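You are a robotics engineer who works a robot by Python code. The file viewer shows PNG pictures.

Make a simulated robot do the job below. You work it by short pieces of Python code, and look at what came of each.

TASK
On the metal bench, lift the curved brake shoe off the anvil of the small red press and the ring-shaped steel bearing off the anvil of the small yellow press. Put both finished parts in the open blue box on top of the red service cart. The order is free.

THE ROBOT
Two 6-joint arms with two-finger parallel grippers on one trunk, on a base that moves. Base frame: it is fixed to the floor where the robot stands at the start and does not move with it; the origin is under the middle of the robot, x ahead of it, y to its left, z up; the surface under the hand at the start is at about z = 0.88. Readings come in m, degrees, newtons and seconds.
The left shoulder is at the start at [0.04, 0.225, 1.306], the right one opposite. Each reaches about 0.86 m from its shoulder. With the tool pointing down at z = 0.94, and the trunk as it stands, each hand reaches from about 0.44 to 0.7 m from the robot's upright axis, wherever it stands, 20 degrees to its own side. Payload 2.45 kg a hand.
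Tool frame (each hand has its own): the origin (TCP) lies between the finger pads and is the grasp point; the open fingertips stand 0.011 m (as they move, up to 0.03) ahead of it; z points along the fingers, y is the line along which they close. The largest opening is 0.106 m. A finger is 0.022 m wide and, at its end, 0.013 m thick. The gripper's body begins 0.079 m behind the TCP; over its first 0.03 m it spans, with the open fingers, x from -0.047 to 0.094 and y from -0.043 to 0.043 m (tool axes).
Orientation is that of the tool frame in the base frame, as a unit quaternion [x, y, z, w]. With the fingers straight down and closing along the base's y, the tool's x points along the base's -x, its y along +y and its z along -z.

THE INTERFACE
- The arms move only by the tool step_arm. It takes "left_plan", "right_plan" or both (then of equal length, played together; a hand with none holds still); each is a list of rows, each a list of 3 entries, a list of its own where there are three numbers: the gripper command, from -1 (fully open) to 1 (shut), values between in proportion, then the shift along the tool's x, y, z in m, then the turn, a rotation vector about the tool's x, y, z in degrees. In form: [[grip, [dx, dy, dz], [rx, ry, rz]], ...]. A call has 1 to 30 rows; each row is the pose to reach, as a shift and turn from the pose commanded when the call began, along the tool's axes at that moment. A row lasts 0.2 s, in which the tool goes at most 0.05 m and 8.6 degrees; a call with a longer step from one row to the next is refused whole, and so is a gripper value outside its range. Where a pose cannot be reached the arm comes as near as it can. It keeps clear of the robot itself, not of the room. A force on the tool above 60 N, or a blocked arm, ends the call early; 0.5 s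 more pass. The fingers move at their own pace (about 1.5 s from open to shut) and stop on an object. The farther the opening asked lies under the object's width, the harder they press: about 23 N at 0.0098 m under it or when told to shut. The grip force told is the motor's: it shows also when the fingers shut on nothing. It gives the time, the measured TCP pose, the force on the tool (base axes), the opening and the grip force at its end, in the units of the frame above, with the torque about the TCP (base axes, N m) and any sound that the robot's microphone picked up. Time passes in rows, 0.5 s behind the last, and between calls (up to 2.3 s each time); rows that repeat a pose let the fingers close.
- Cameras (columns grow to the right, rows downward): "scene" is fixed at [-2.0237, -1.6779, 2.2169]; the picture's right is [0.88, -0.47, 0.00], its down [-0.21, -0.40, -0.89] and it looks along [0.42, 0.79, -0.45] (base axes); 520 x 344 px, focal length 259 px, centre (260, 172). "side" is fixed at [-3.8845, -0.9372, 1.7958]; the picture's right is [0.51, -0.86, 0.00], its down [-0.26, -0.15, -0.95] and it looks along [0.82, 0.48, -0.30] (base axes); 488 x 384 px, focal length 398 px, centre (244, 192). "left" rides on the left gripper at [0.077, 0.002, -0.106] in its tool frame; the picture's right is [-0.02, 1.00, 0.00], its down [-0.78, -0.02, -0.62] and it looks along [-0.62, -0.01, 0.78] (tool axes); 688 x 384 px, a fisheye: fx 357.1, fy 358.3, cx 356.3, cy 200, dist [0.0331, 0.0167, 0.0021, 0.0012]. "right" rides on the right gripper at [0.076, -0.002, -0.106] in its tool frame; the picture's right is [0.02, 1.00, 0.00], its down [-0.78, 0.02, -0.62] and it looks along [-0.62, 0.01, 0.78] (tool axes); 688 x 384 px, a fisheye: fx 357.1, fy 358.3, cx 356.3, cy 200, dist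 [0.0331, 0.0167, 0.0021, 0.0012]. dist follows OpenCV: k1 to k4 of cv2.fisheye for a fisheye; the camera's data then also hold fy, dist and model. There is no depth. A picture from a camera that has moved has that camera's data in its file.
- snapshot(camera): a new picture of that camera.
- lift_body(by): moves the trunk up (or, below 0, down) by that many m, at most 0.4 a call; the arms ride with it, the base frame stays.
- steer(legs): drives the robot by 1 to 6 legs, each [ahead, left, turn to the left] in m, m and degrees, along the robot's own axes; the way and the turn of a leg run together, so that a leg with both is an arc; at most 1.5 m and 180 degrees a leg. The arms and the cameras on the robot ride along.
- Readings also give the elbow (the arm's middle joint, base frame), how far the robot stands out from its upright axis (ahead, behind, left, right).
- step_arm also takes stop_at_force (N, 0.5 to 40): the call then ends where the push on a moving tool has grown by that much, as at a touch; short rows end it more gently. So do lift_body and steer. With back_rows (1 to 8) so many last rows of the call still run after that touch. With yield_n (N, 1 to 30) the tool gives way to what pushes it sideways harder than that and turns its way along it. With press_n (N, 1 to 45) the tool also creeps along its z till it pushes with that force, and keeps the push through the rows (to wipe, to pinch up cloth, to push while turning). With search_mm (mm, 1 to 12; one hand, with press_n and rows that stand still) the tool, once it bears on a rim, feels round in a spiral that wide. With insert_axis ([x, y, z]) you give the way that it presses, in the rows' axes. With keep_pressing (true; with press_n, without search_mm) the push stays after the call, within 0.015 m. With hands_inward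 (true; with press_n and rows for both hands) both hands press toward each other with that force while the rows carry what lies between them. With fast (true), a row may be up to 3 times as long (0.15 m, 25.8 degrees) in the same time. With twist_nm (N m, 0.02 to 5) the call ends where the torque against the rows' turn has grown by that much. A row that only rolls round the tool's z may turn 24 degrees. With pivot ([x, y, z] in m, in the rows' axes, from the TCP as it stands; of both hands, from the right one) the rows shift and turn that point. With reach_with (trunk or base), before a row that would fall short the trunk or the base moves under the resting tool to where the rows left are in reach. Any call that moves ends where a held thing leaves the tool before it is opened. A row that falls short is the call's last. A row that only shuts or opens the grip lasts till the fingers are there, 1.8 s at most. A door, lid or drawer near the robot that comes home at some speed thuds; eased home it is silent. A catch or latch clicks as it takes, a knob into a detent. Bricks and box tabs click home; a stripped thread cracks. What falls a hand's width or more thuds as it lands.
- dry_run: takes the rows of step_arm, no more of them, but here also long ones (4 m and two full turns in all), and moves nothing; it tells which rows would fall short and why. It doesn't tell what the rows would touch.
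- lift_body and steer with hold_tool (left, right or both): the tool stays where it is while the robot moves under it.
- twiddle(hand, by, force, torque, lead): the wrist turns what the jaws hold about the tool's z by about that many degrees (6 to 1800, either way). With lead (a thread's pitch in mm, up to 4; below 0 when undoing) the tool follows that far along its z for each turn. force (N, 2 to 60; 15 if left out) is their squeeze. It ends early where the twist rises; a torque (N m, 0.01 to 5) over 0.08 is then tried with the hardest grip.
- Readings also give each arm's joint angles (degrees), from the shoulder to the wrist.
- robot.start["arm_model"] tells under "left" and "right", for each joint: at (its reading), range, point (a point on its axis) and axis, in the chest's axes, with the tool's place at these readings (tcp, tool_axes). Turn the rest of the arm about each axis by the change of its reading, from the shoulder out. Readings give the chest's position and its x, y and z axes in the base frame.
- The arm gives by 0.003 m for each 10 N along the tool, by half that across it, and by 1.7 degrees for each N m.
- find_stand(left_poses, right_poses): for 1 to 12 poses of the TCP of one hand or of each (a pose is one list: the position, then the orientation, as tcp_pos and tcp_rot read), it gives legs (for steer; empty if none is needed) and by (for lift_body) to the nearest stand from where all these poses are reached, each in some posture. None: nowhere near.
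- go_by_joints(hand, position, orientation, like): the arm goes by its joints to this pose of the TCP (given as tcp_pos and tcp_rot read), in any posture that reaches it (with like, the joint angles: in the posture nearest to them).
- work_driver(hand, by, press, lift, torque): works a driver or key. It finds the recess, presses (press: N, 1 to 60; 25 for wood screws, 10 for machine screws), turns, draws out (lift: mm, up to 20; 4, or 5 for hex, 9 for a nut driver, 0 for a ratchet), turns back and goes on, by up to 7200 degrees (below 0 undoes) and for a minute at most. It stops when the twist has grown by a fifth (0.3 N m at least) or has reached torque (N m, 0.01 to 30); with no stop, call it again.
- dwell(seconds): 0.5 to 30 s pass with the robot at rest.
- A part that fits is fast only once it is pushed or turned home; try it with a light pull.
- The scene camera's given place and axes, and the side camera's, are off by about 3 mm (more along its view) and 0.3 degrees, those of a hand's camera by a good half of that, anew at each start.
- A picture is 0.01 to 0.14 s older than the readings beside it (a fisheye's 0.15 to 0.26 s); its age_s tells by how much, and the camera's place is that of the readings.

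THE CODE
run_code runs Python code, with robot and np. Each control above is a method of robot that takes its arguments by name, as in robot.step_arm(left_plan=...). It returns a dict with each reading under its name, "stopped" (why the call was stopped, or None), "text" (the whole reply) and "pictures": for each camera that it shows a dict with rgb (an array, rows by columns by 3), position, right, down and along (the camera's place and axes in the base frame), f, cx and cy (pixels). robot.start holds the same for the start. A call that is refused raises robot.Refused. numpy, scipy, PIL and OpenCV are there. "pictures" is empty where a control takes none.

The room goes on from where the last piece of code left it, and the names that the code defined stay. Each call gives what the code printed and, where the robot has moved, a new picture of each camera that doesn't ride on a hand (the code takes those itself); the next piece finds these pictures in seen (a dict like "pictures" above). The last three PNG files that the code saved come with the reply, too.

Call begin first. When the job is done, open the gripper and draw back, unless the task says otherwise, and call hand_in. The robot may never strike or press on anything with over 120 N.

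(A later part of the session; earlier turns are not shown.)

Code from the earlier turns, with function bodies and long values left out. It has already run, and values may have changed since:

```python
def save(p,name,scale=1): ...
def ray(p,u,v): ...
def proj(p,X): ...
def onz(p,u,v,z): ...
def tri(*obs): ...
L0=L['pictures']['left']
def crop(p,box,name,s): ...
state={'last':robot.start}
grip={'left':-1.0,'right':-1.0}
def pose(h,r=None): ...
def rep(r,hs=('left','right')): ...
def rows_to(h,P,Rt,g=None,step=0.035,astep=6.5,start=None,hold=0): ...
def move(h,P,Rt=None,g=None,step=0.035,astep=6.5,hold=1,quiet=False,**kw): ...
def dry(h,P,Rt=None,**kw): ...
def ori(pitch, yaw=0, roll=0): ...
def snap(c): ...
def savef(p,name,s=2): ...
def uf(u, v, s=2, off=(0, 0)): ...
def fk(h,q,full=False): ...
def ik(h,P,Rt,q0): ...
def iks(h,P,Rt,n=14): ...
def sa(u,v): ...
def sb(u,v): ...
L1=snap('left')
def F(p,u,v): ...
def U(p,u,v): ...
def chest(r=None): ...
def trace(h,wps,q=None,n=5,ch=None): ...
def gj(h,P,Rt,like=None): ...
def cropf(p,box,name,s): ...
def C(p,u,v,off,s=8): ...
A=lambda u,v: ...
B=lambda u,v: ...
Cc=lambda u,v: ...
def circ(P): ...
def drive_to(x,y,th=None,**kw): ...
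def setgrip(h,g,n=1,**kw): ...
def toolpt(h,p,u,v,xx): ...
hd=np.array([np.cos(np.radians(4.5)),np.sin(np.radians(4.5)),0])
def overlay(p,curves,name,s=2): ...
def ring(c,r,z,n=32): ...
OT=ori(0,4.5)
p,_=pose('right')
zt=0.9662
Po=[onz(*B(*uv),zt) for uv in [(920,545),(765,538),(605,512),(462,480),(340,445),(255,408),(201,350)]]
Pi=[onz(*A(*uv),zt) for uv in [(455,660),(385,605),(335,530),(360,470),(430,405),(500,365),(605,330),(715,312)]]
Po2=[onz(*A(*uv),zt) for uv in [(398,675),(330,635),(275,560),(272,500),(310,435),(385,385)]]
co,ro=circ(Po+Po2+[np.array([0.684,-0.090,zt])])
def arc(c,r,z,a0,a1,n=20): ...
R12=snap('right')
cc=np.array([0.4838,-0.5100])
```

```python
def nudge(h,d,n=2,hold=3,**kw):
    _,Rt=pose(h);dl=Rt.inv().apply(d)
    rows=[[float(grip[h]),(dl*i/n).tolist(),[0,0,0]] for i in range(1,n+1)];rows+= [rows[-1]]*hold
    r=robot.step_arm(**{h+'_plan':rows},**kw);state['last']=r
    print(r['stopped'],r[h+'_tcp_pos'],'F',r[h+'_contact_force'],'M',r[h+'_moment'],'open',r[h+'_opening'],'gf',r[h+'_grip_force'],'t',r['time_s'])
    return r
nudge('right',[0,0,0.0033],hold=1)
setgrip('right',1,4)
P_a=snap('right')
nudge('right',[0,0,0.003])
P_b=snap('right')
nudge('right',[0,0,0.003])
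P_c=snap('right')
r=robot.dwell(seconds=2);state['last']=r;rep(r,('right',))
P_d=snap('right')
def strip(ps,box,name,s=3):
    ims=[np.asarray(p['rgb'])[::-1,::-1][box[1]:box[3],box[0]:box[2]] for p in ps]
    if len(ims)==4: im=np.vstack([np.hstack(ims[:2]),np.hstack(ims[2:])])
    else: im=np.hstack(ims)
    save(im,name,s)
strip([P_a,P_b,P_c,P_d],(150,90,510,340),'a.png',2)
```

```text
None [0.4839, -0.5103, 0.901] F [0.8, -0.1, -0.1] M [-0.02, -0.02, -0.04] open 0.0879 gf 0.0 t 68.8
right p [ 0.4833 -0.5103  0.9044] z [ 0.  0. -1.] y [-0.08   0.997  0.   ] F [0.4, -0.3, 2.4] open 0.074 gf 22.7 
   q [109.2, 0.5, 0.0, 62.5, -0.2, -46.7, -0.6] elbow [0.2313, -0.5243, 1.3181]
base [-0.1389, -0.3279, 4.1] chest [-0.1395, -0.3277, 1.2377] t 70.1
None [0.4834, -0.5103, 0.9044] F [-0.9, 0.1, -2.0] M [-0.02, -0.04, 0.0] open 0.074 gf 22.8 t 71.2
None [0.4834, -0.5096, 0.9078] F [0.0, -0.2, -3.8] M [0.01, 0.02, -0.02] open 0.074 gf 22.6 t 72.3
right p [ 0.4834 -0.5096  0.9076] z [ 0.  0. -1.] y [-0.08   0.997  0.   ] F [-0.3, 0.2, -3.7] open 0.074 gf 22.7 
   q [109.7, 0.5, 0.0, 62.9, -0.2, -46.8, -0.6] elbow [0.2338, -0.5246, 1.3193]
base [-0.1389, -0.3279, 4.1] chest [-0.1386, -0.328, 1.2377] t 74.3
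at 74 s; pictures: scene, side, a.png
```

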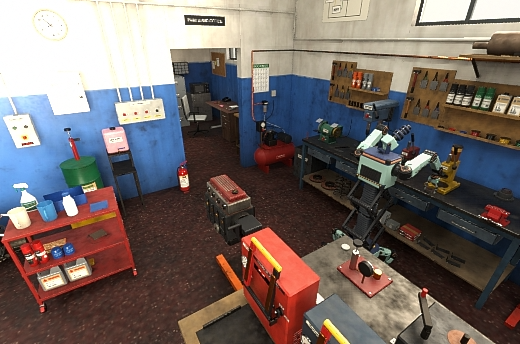

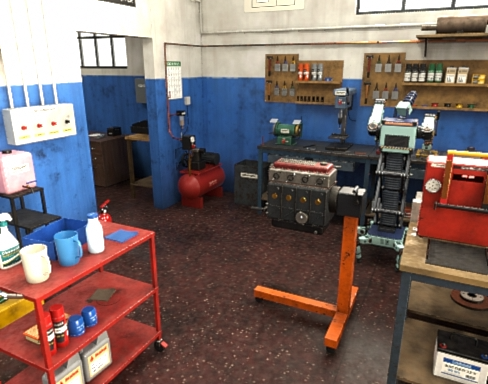

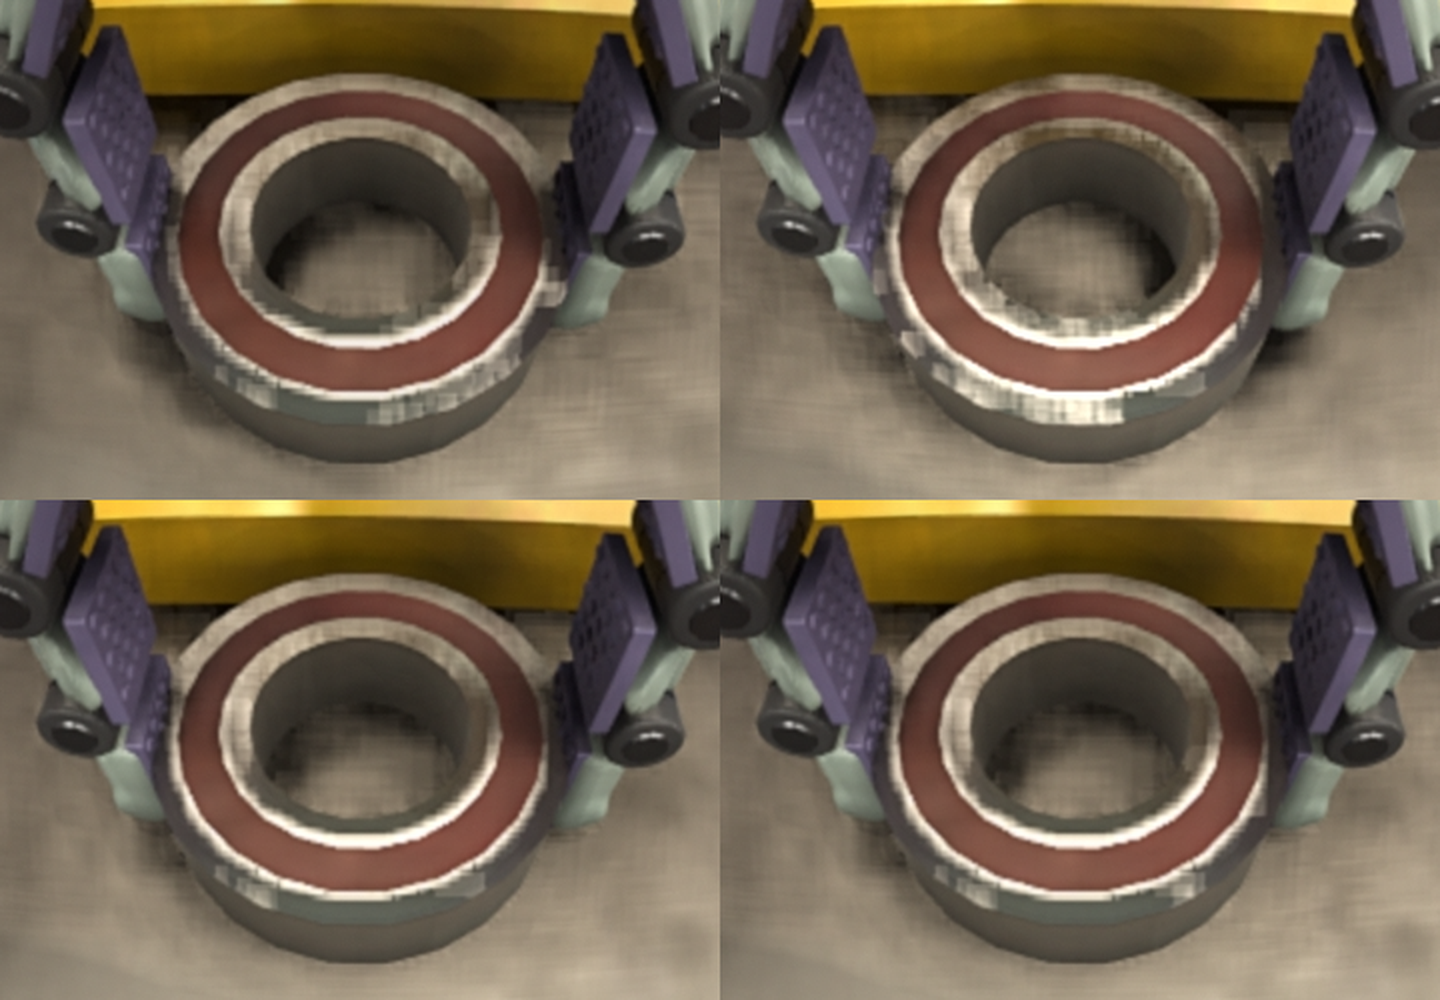

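```python
def redc(p):
    im=np.asarray(p['rgb'])[::-1,::-1].astype(float)
    m=(im[...,0]>1.45*im[...,1])&(im[...,0]>1.4*im[...,2])&(im[...,2]>0.6*im[...,1])
    m[:115]=0;m[340:]=0;m[:,:225]=0;m[:,440:]=0
    ys,xs=np.nonzero(m)
    if len(xs)<50: return None
    return np.round([np.percentile(xs,1),np.percentile(xs,99),np.percentile(ys,1),np.percentile(ys,99)],1),len(xs)
print([redc(p) for p in (P_a,P_b,P_c,P_d)])
for amp in (0.004,0.008):
    rows=[[1.,[0,0,-amp],[0,0,0]]]*2+[[1.,[0,0,0],[0,0,0]]]*3
    r=robot.step_arm(right_plan=rows);state['last']=r
    print(amp,r['stopped'],r['right_tcp_pos'],r['right_contact_force'],r['right_opening'],redc(snap('right')))
    if r['stopped']: break
savef(snap('right'),'r.png')
```

```text
[(array([243., 417., 138., 282.]), 7795), (array([243., 417., 138., 281.]), 7426), (array([243., 417., 138., 282.]), 7718), (array([243., 417., 138., 282.]), 7706)]
0.004 None [0.4839, -0.5096, 0.9074] [-1.3, -0.6, -4.2] 0.074 (array([243., 417., 138., 282.]), 7701)
0.008 None [0.4825, -0.5112, 0.9085] [-0.6, -0.2, -3.0] 0.074 (array([243., 417., 138., 282.]), 7697)
at 77 s; pictures: scene, side, r.png
```

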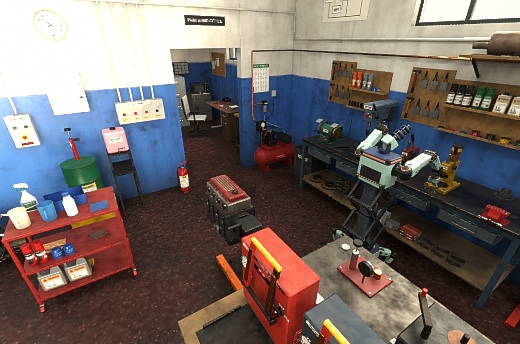

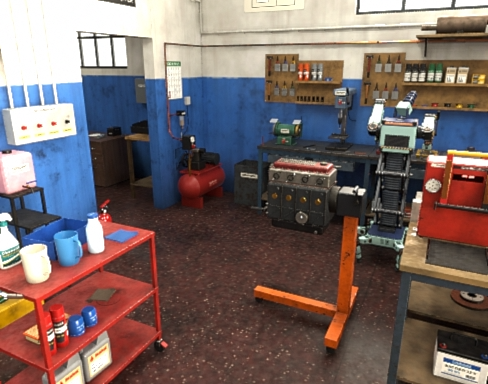

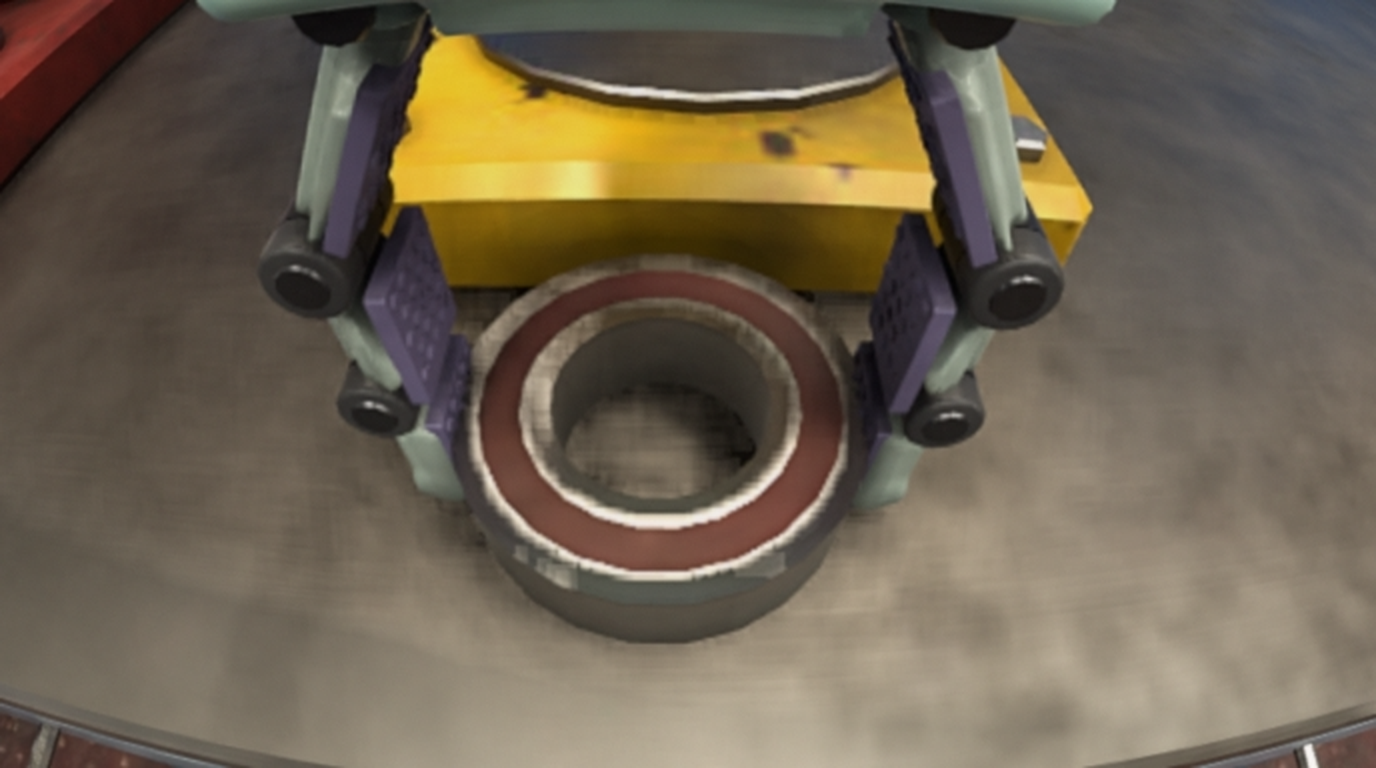

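```python
for w in (0.0700,):
    g=1-2*w/0.106
    r=robot.step_arm(right_plan=[[g,[0,0,0],[0,0,0]]]*6);state['last']=r
    print(w,r['stopped'],r['right_tcp_pos'],r['right_contact_force'],r['right_opening'],r['right_grip_force'],redc(snap('right')))
r=robot.step_arm(right_plan=[[1.,[0,0,0],[0,0,0]]]*4);state['last']=r
print('shut',r['stopped'],r['right_tcp_pos'],r['right_contact_force'],r['right_opening'],r['right_grip_force'],redc(snap('right')))
for w in (0.0725,):
    g=1-2*w/0.106
    r=robot.step_arm(right_plan=[[g,[0,0,0],[0,0,0]]]*6);state['last']=r
    print(w,r['stopped'],r['right_tcp_pos'],r['right_contact_force'],r['right_opening'],r['right_grip_force'],redc(snap('right')))
r=robot.step_arm(right_plan=[[1.,[0,0,0],[0,0,0]]]*4);state['last']=r
print('shut',r['stopped'],r['right_tcp_pos'],r['right_contact_force'],r['right_opening'],r['right_grip_force'],redc(snap('right')))
```

```text
0.07 None [0.4822, -0.5107, 0.9082] [-0.4, 0.1, -3.1] 0.074 9.4 (array([243., 417., 138., 282.]), 7738)
shut None [0.4824, -0.5108, 0.9079] [-0.1, 0.4, -3.1] 0.074 22.7 (array([243., 417., 138., 282.]), 7703)
0.0725 None [0.4836, -0.5099, 0.9086] [1.3, 0.5, -1.3] 0.074 3.1 (array([245., 414., 146., 287.]), 7297)
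shut None [0.4837, -0.51, 0.9087] [-0.5, -0.4, -2.5] 0.074 21.8 (array([246., 414., 146., 287.]), 7233)
at 82 s; pictures: scene, side
```

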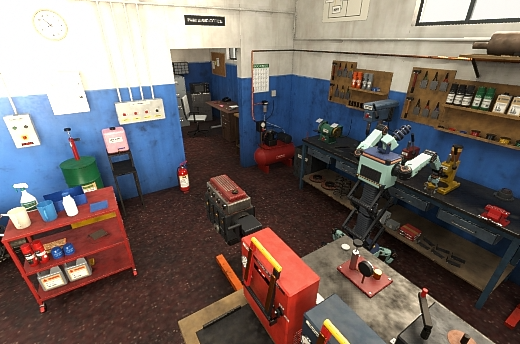

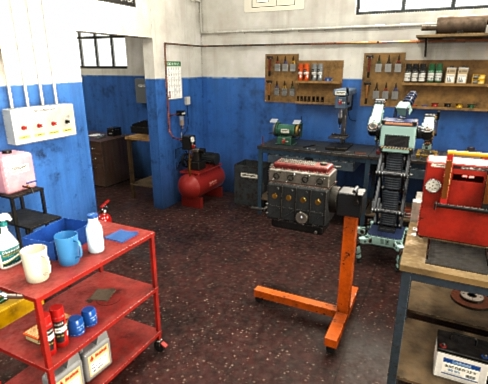

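```python
setgrip('right',-0.66,2)
R13=snap('right');overlay(R13,[ring(cc,0.0387,0.904),ring(cc,0.0387,0.882)],'a.png')
move('right',[cc[0],cc[1],0.902],OT,step=0.002,hold=2,stop_at_force=5)
setgrip('right',1,4)
print(redc(snap('right')))
nudge('right',[0,0,0.008],n=4)
print(redc(snap('right')))
savef(snap('right'),'r.png')
```

```text
right p [ 0.4838 -0.51    0.9082] z [-0.002 -0.    -1.   ] y [-0.08   0.997  0.   ] F [-0.3, -0.3, -0.5] open 0.0875 gf 0.0 
   q [109.8, 0.6, 0.0, 63.0, -0.2, -46.9, -0.7] elbow [0.2325, -0.5288, 1.3189]
base [-0.1388, -0.3279, 4.1] chest [-0.1385, -0.3263, 1.2361] t 82.9
right p [ 0.4827 -0.5117  0.9029] z [-0.002 -0.    -1.   ] y [-0.08   0.997  0.   ] F [-0.1, 0.1, 0.2] open 0.0875 gf 0.1 
   q [109.1, 0.6, 0.0, 62.6, -0.2, -46.5, -0.7] elbow [0.2314, -0.5286, 1.3146]
base [-0.1389, -0.3279, 4.1] chest [-0.1373, -0.3263, 1.2367] t 84.3
right p [ 0.483  -0.5103  0.9039] z [ 0.  0. -1.] y [-0.08   0.997  0.   ] F [0.3, -0.3, 2.9] open 0.0739 gf 23.2 
   q [109.3, 0.6, 0.0, 62.7, -0.2, -46.5, -0.7] elbow [0.237, -0.5259, 1.3164]
base [-0.1389, -0.3279, 4.1] chest [-0.1394, -0.3261, 1.236] t 85.9
(array([243., 417., 138., 282.]), 7642)
None [0.4838, -0.5105, 0.909] F [0.7, -0.5, -3.9] M [-0.01, 0.0, -0.02] open 0.0739 gf 22.8 t 87.4
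(array([243., 417., 139., 282.]), 7700)
at 87 s; pictures: scene, side, a.png, r.png
```

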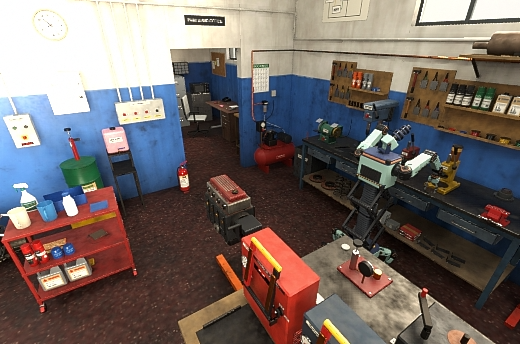

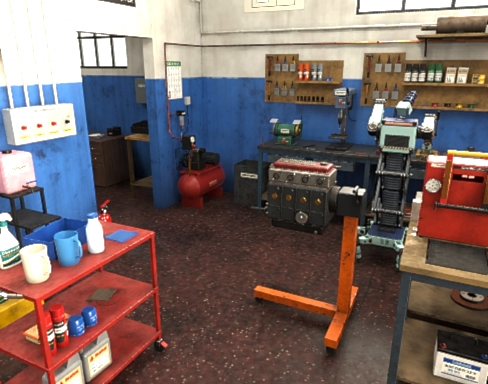

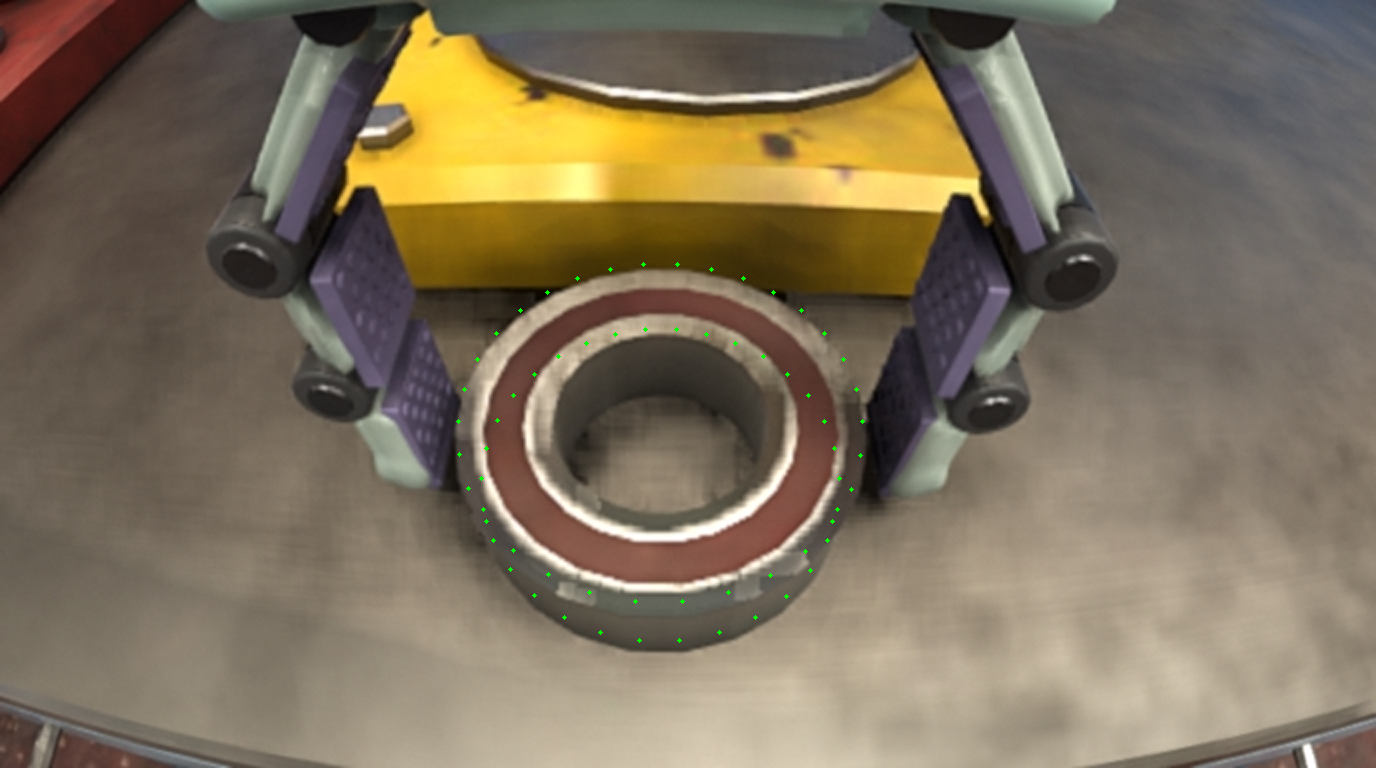

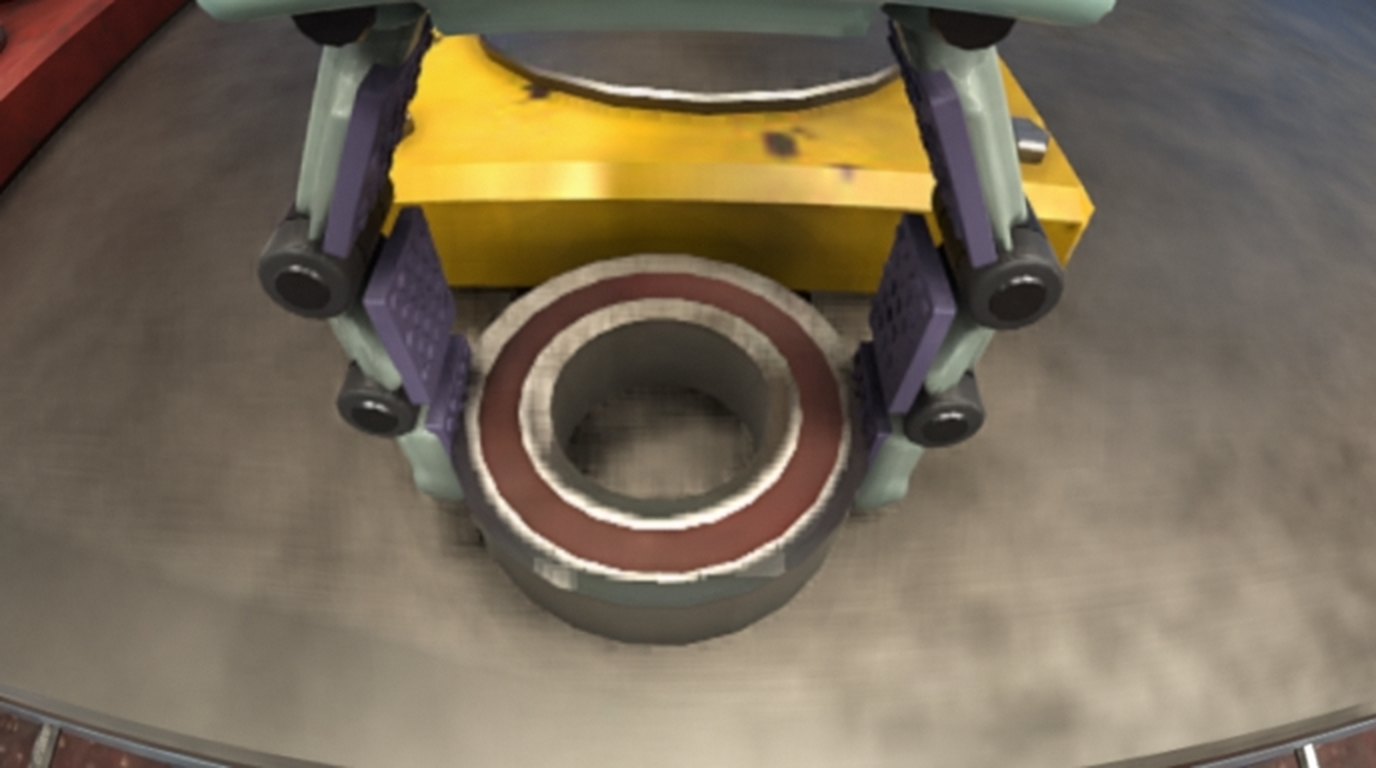

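```python
for d,n in ((0.012,2),(0.015,2),(-0.02,2),(0.025,2)):
    r=nudge('right',[0,0,d],n=n,hold=2)
    print(redc(snap('right')))
    if r['stopped'] or r['right_opening']<0.07: break
r=robot.dwell(seconds=3);state['last']=r;rep(r,('right',));print(redc(snap('right')))
savef(snap('right'),'r.png')
```

```text
None [0.4831, -0.5106, 0.9229] F [0.6, 0.3, -3.4] M [0.04, -0.02, 0.0] open 0.0739 gf 22.4 t 88.3
(array([242., 417., 139., 282.]), 7796)
None [0.4831, -0.5094, 0.9371] F [0.2, 0.7, -2.5] M [0.02, -0.03, -0.04] open 0.0739 gf 22.6 t 89.2
(array([243., 417., 139., 283.]), 7806)
None [0.4829, -0.5108, 0.9179] F [-0.4, 0.4, -3.4] M [-0.01, -0.01, 0.01] open 0.0739 gf 22.2 t 90.1
(array([243., 417., 139., 282.]), 7756)
None [0.4835, -0.5115, 0.9414] F [-0.4, 0.3, -2.6] M [0.02, -0.03, -0.01] open 0.0739 gf 22.5 t 91.0
(array([243., 417., 139., 282.]), 7723)
right p [ 0.484  -0.5115  0.9413] z [-0.002 -0.    -1.   ] y [-0.08   0.997  0.   ] F [0.2, -0.5, -3.5] open 0.0739 gf 22.8 
   q [114.2, 0.6, 0.0, 64.9, -0.3, -49.2, -0.7] elbow [0.2245, -0.5263, 1.3417]
base [-0.1389, -0.3279, 4.1] chest [-0.1388, -0.3264, 1.2369] t 94.0
(array([243., 417., 139., 282.]), 7770)
at 94 s; pictures: scene, side, r.png
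```

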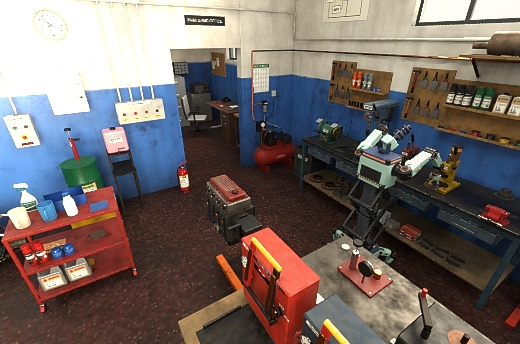

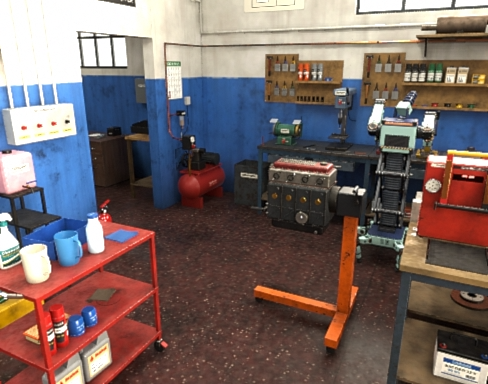

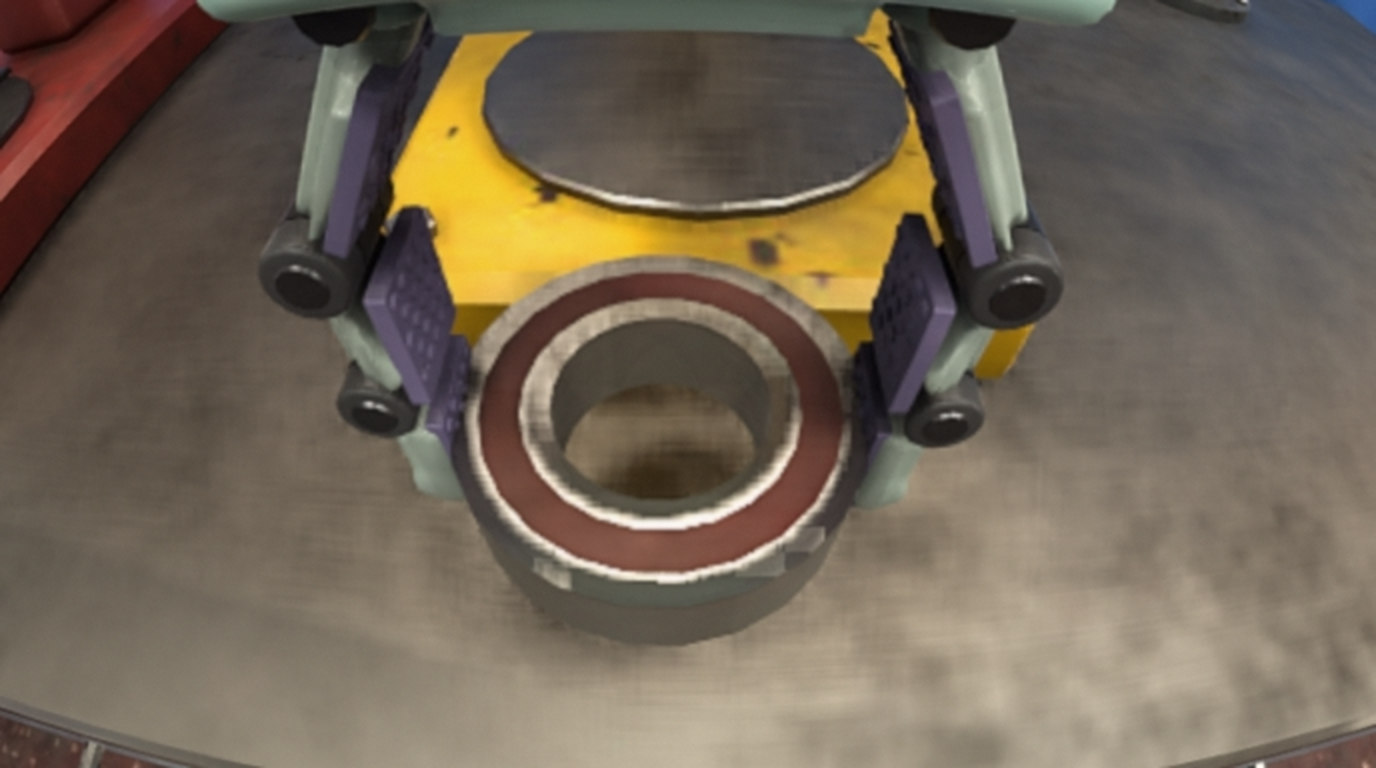

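```python
OS=ori(53,4.0);zS=OS.as_matrix()[:,2]
GS=np.array([0.591,-0.0630,0.961])
dry('left',GS,OS)
move('left',GS-0.065*zS,OS,g=0.43,step=0.015,hold=2,stop_at_force=8)
L7=snap('left');overlay(L7,[arc(co,ro,zt,45,142),arc(co,ro-0.008,zt,45,142),ring([0.5984,-0.110],0.019,0.996,16)],'l.png')
```

```text
every row is in reach
left p [ 0.5394 -0.0669  0.9991] z [ 0.796  0.057 -0.602] y [-0.071  0.997  0.   ] F [-0.2, 1.7, 0.6] open 0.0298 gf 0.1 
   q [121.9, -2.6, 0.0, 90.2, 2.2, 21.3, 0.2] elbow [0.1745, -0.091, 1.3814]
base [-0.1389, -0.3279, 4.1] chest [-0.1389, -0.326, 1.237] t 99.6
at 100 s; pictures: scene, side, l.png
```

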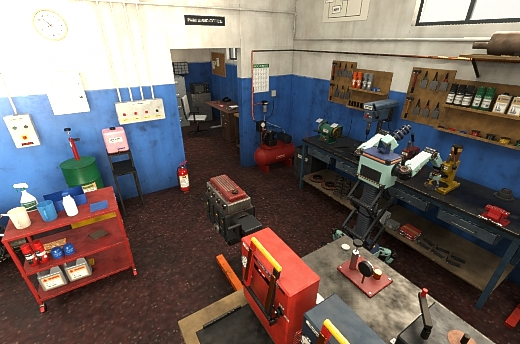

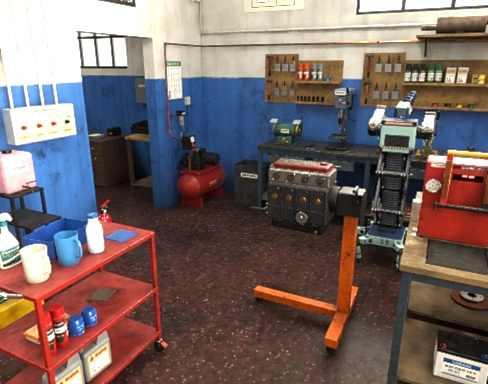

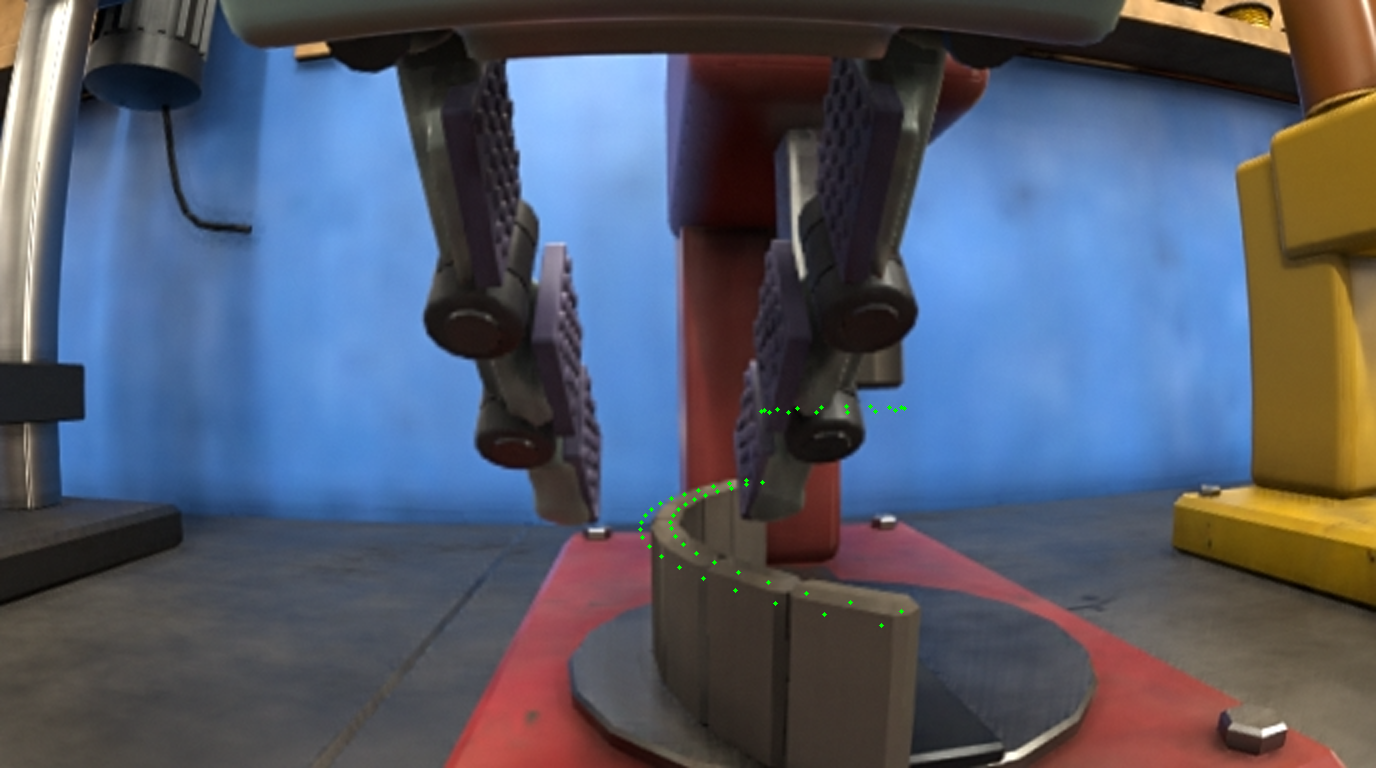

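```python
GS=np.array([0.591,-0.0655,0.9615])
r=move('left',GS-0.025*zS,OS,step=0.008,hold=1,stop_at_force=5)
savef(snap('left'),'a.png')
if not r['stopped']:
    r=move('left',GS,OS,step=0.005,hold=2,stop_at_force=5)
    L8=snap('left');savef(L8,'l.png')
```

```text
left p [ 0.5723 -0.0676  0.9765] z [ 0.796  0.057 -0.602] y [-0.071  0.997  0.   ] F [0.0, 0.6, -0.1] open 0.0298 gf 0.0 
   q [115.2, -2.6, 0.0, 79.7, 3.5, 17.5, -1.2] elbow [0.1903, -0.0909, 1.3499]
base [-0.1389, -0.3279, 4.1] chest [-0.1388, -0.3261, 1.237] t 101.6
left p [ 0.5899 -0.066   0.9621] z [ 0.796  0.057 -0.602] y [-0.071  0.997  0.   ] F [0.7, 1.4, 0.2] open 0.0298 gf 0.0 
   q [110.5, -2.3, 0.0, 72.5, 4.3, 15.0, -2.3] elbow [0.2004, -0.0865, 1.3233]
base [-0.1389, -0.3279, 4.1] chest [-0.1392, -0.3261, 1.237] t 103.4
at 103 s; pictures: scene, side, a.png, l.png
```

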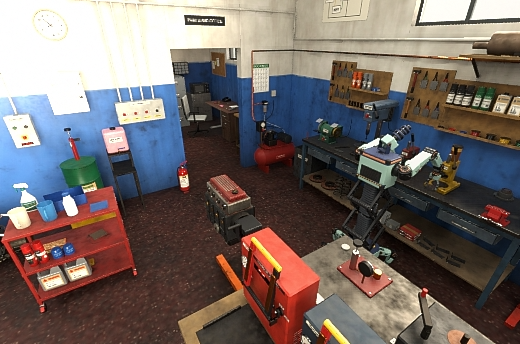

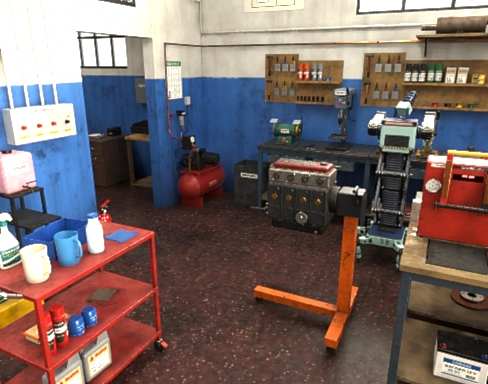

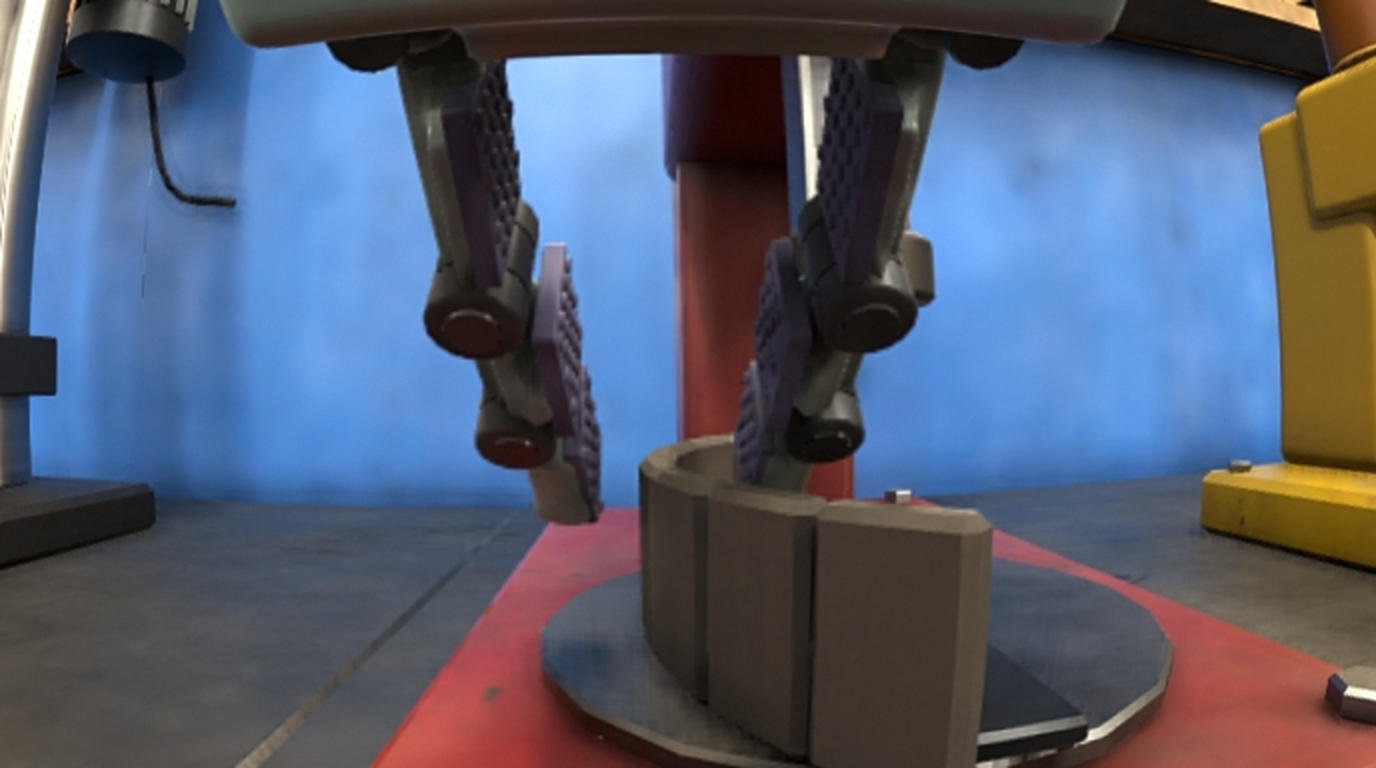

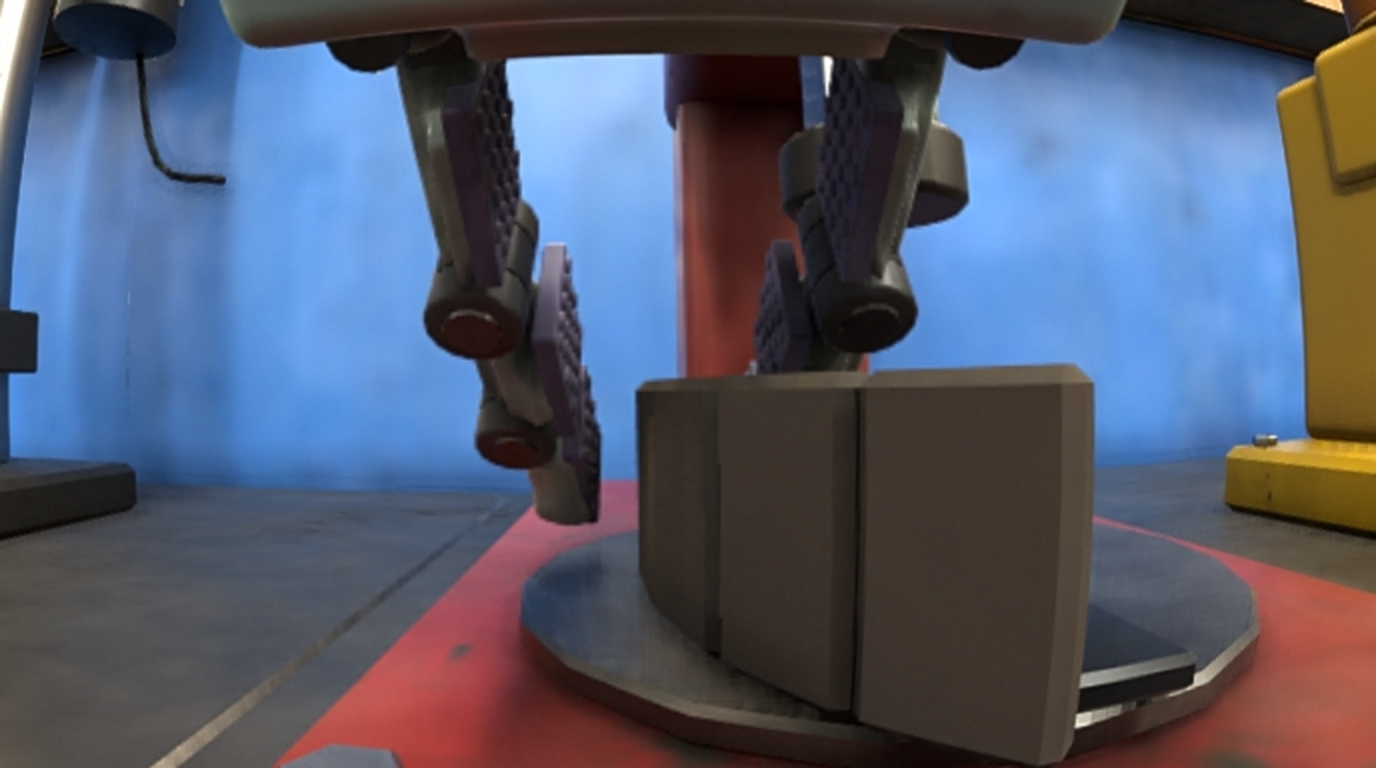

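```python
setgrip('left',1,4)
L9=snap('left');savef(L9,'a.png')
r=nudge('left',np.array([0,0,0.008])-0.002*hd,n=4,hold=3,stop_at_force=12)
L10=snap('left');savef(L10,'l.png')
R14=snap('right');savef(R14,'r.png');print(redc(R14))
```

```text
left p [ 0.5902 -0.0655  0.9621] z [ 0.796  0.054 -0.603] y [-0.064  0.998  0.004] F [1.2, 0.5, 0.5] open 0.0103 gf 23.4 
   q [110.6, -2.2, 0.0, 72.5, 3.3, 14.9, -1.9] elbow [0.1996, -0.086, 1.3215]
base [-0.1389, -0.3279, 4.1] chest [-0.1388, -0.326, 1.237] t 105.4
None [0.5868, -0.0658, 0.9684] F [0.1, 0.0, -3.7] M [0.13, 0.05, 0.02] open 0.0103 gf 22.6 t 107.0
(array([243., 417., 139., 282.]), 7741)
at 107 s; pictures: scene, side, a.png, l.png, r.png
```

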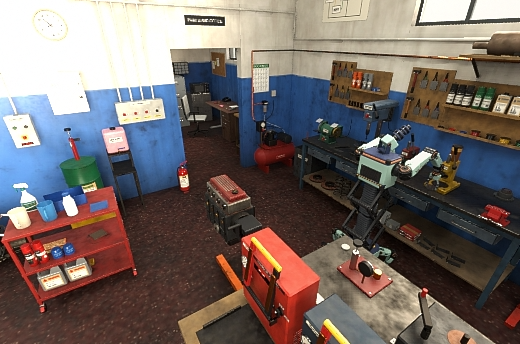

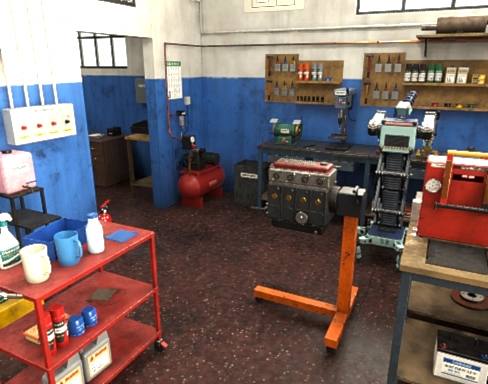

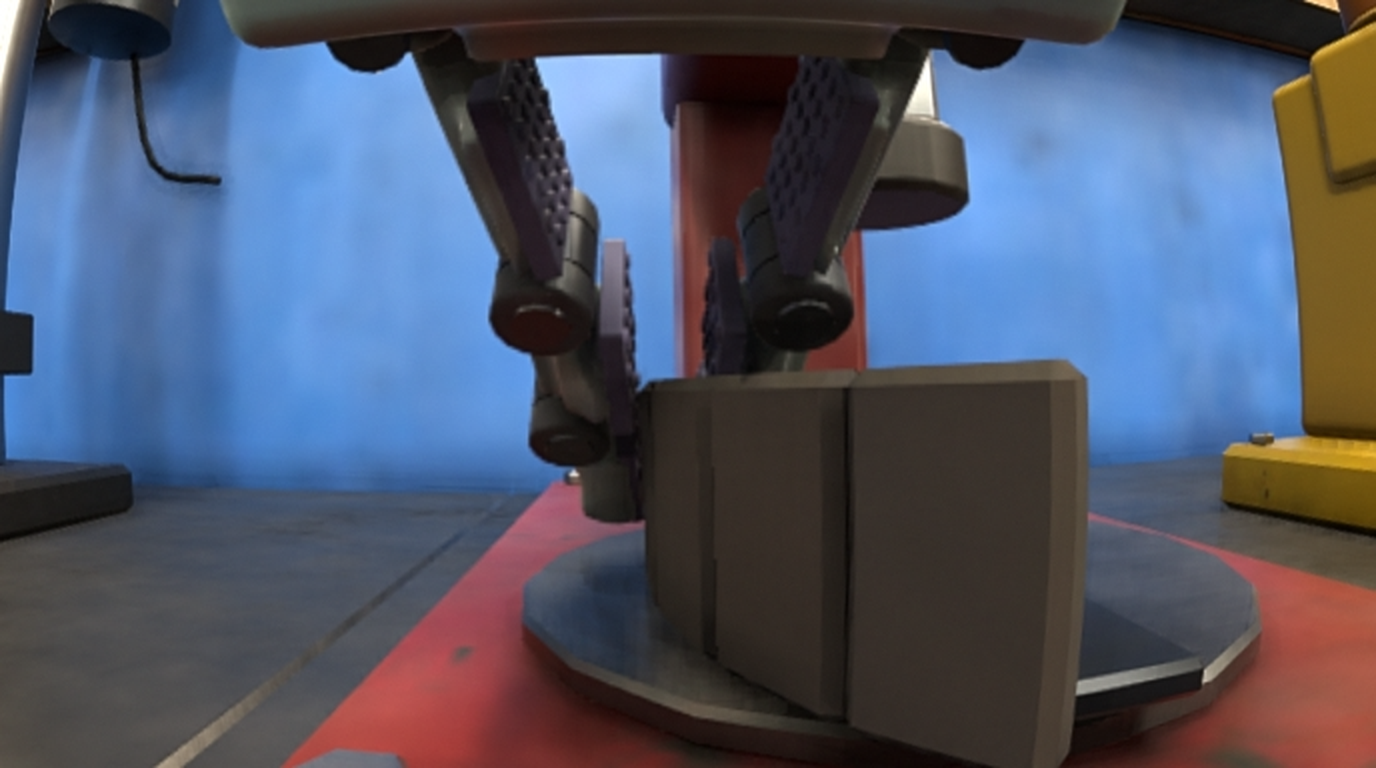

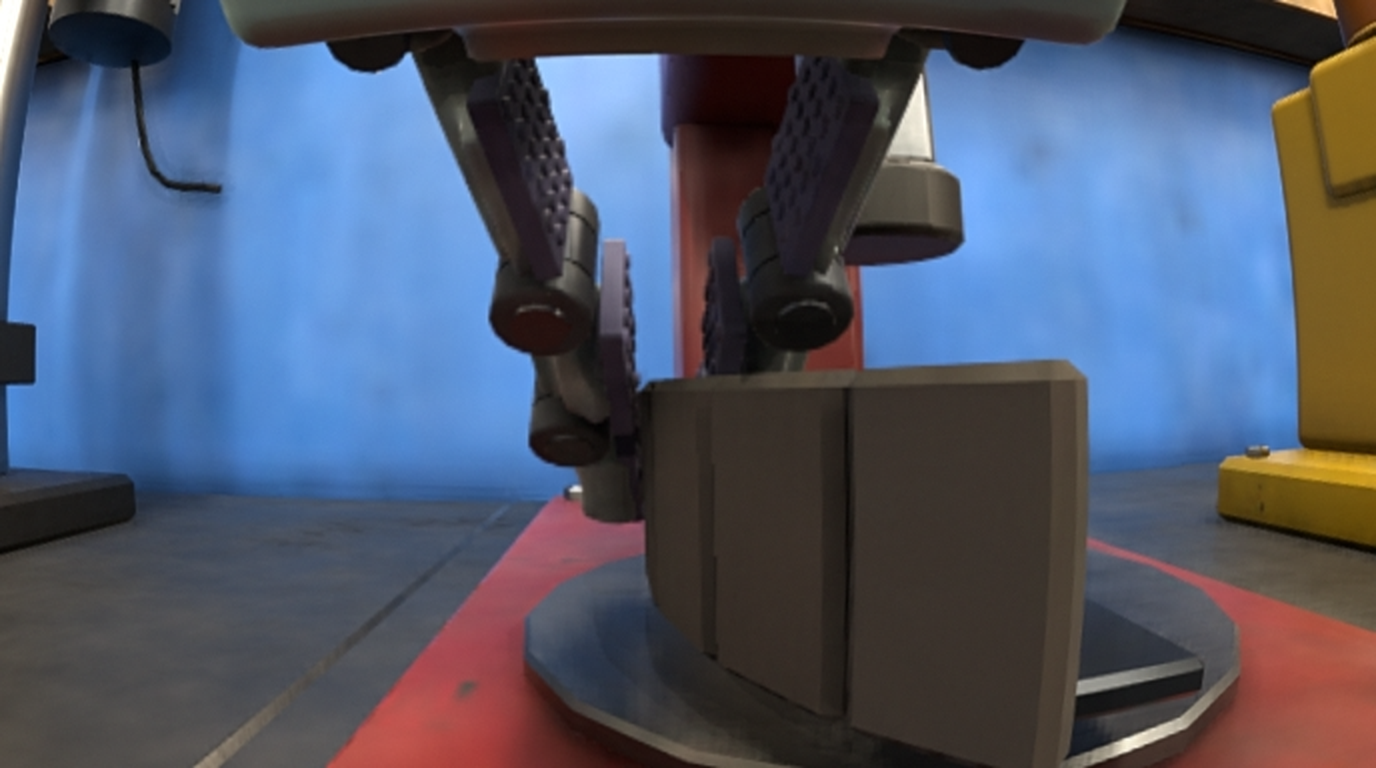

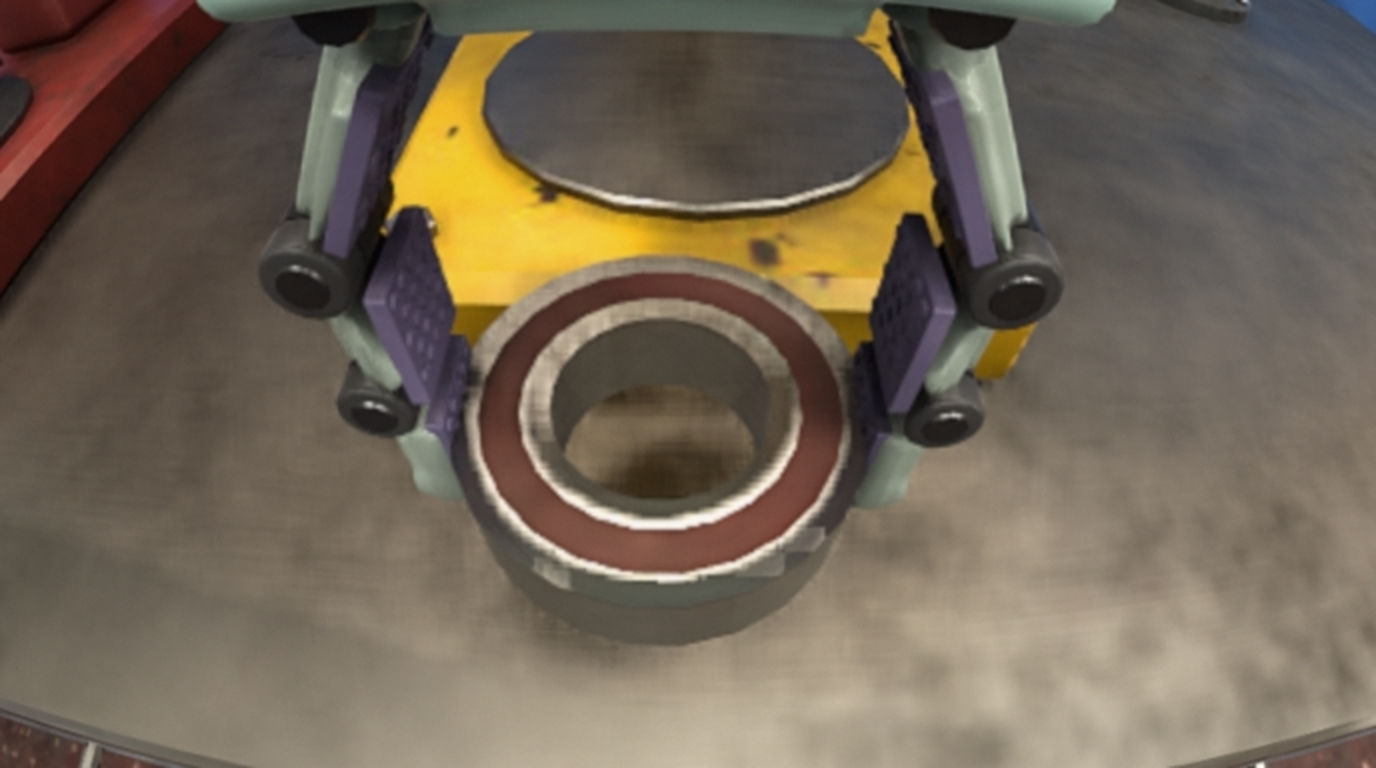

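```python
p,_=pose('left')
r=move('left',p-0.10*hd+[0,0,0.005],OS,step=0.01,hold=1,stop_at_force=8)
if not r['stopped']:
    r=move('left',p-0.15*hd+[0,0,0.03],OS,step=0.01,hold=2)
L11=snap('left');savef(L11,'l.png')
print(trace('left',[([0.505,-0.275,0.99],OS),([0.505,-0.275,0.914],OS)],n=3))
print(ik('left',chest()[1].T@(np.array([0.51,-0.275,0.91])-chest()[0]),chest()[1].T@OT.as_matrix(),[110,0,0,60,0,-50,0]))
```

```text
left p [ 0.4873 -0.0743  0.9746] z [ 0.799  0.06  -0.598] y [-0.074  0.997  0.001] F [-0.3, 0.1, -4.0] open 0.0103 gf 23.3 
   q [123.1, -3.9, 0.0, 102.2, 2.5, 32.4, 1.5] elbow [0.1732, -0.1008, 1.3898]
base [-0.1388, -0.3279, 4.1] chest [-0.1386, -0.3259, 1.237] t 111.5
left p [ 0.4372 -0.0762  0.9991] z [ 0.795  0.057 -0.604] y [-0.074  0.997 -0.003] F [0.0, -0.8, -3.9] open 0.0103 gf 22.5 
   q [130.6, -4.7, 0.0, 115.2, 1.3, 37.5, 3.6] elbow [0.1515, -0.1066, 1.4248]
base [-0.1388, -0.3279, 4.1] chest [-0.1386, -0.326, 1.237] t 113.1
[ 0.459 -0.142  0.996] [130. -20.   0. 109.   8.  32.  13.] 0.0
[ 0.482 -0.209  0.993] [127. -23.   0. 100.   2.  26.  20.] 0.1347
[ 0.505 -0.275  0.99 ] [122. -23.   0.  88. -13.  20.  33.] 0.299
[ 0.505 -0.275  0.965] [118. -23.   0.  86.  -6.  22.  26.] 0.2852
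[ 0.505 -0.275  0.939] [114. -23.   0.  84.   0.  23.  20.] 0.2683
[ 0.505 -0.275  0.914] [109. -23.   0.  82.   6.  25.  14.] 0.2482
[109.2518 -23.       0.      81.7945   5.9794  25.2265  13.6273]
(array([ 85.29  , -19.8141,   0.    ,  10.7128,  -1.6714, -72.5206,
        20.4155]), np.float64(0.054853659611728174))
at 113 s; pictures: scene, side, l.png
```

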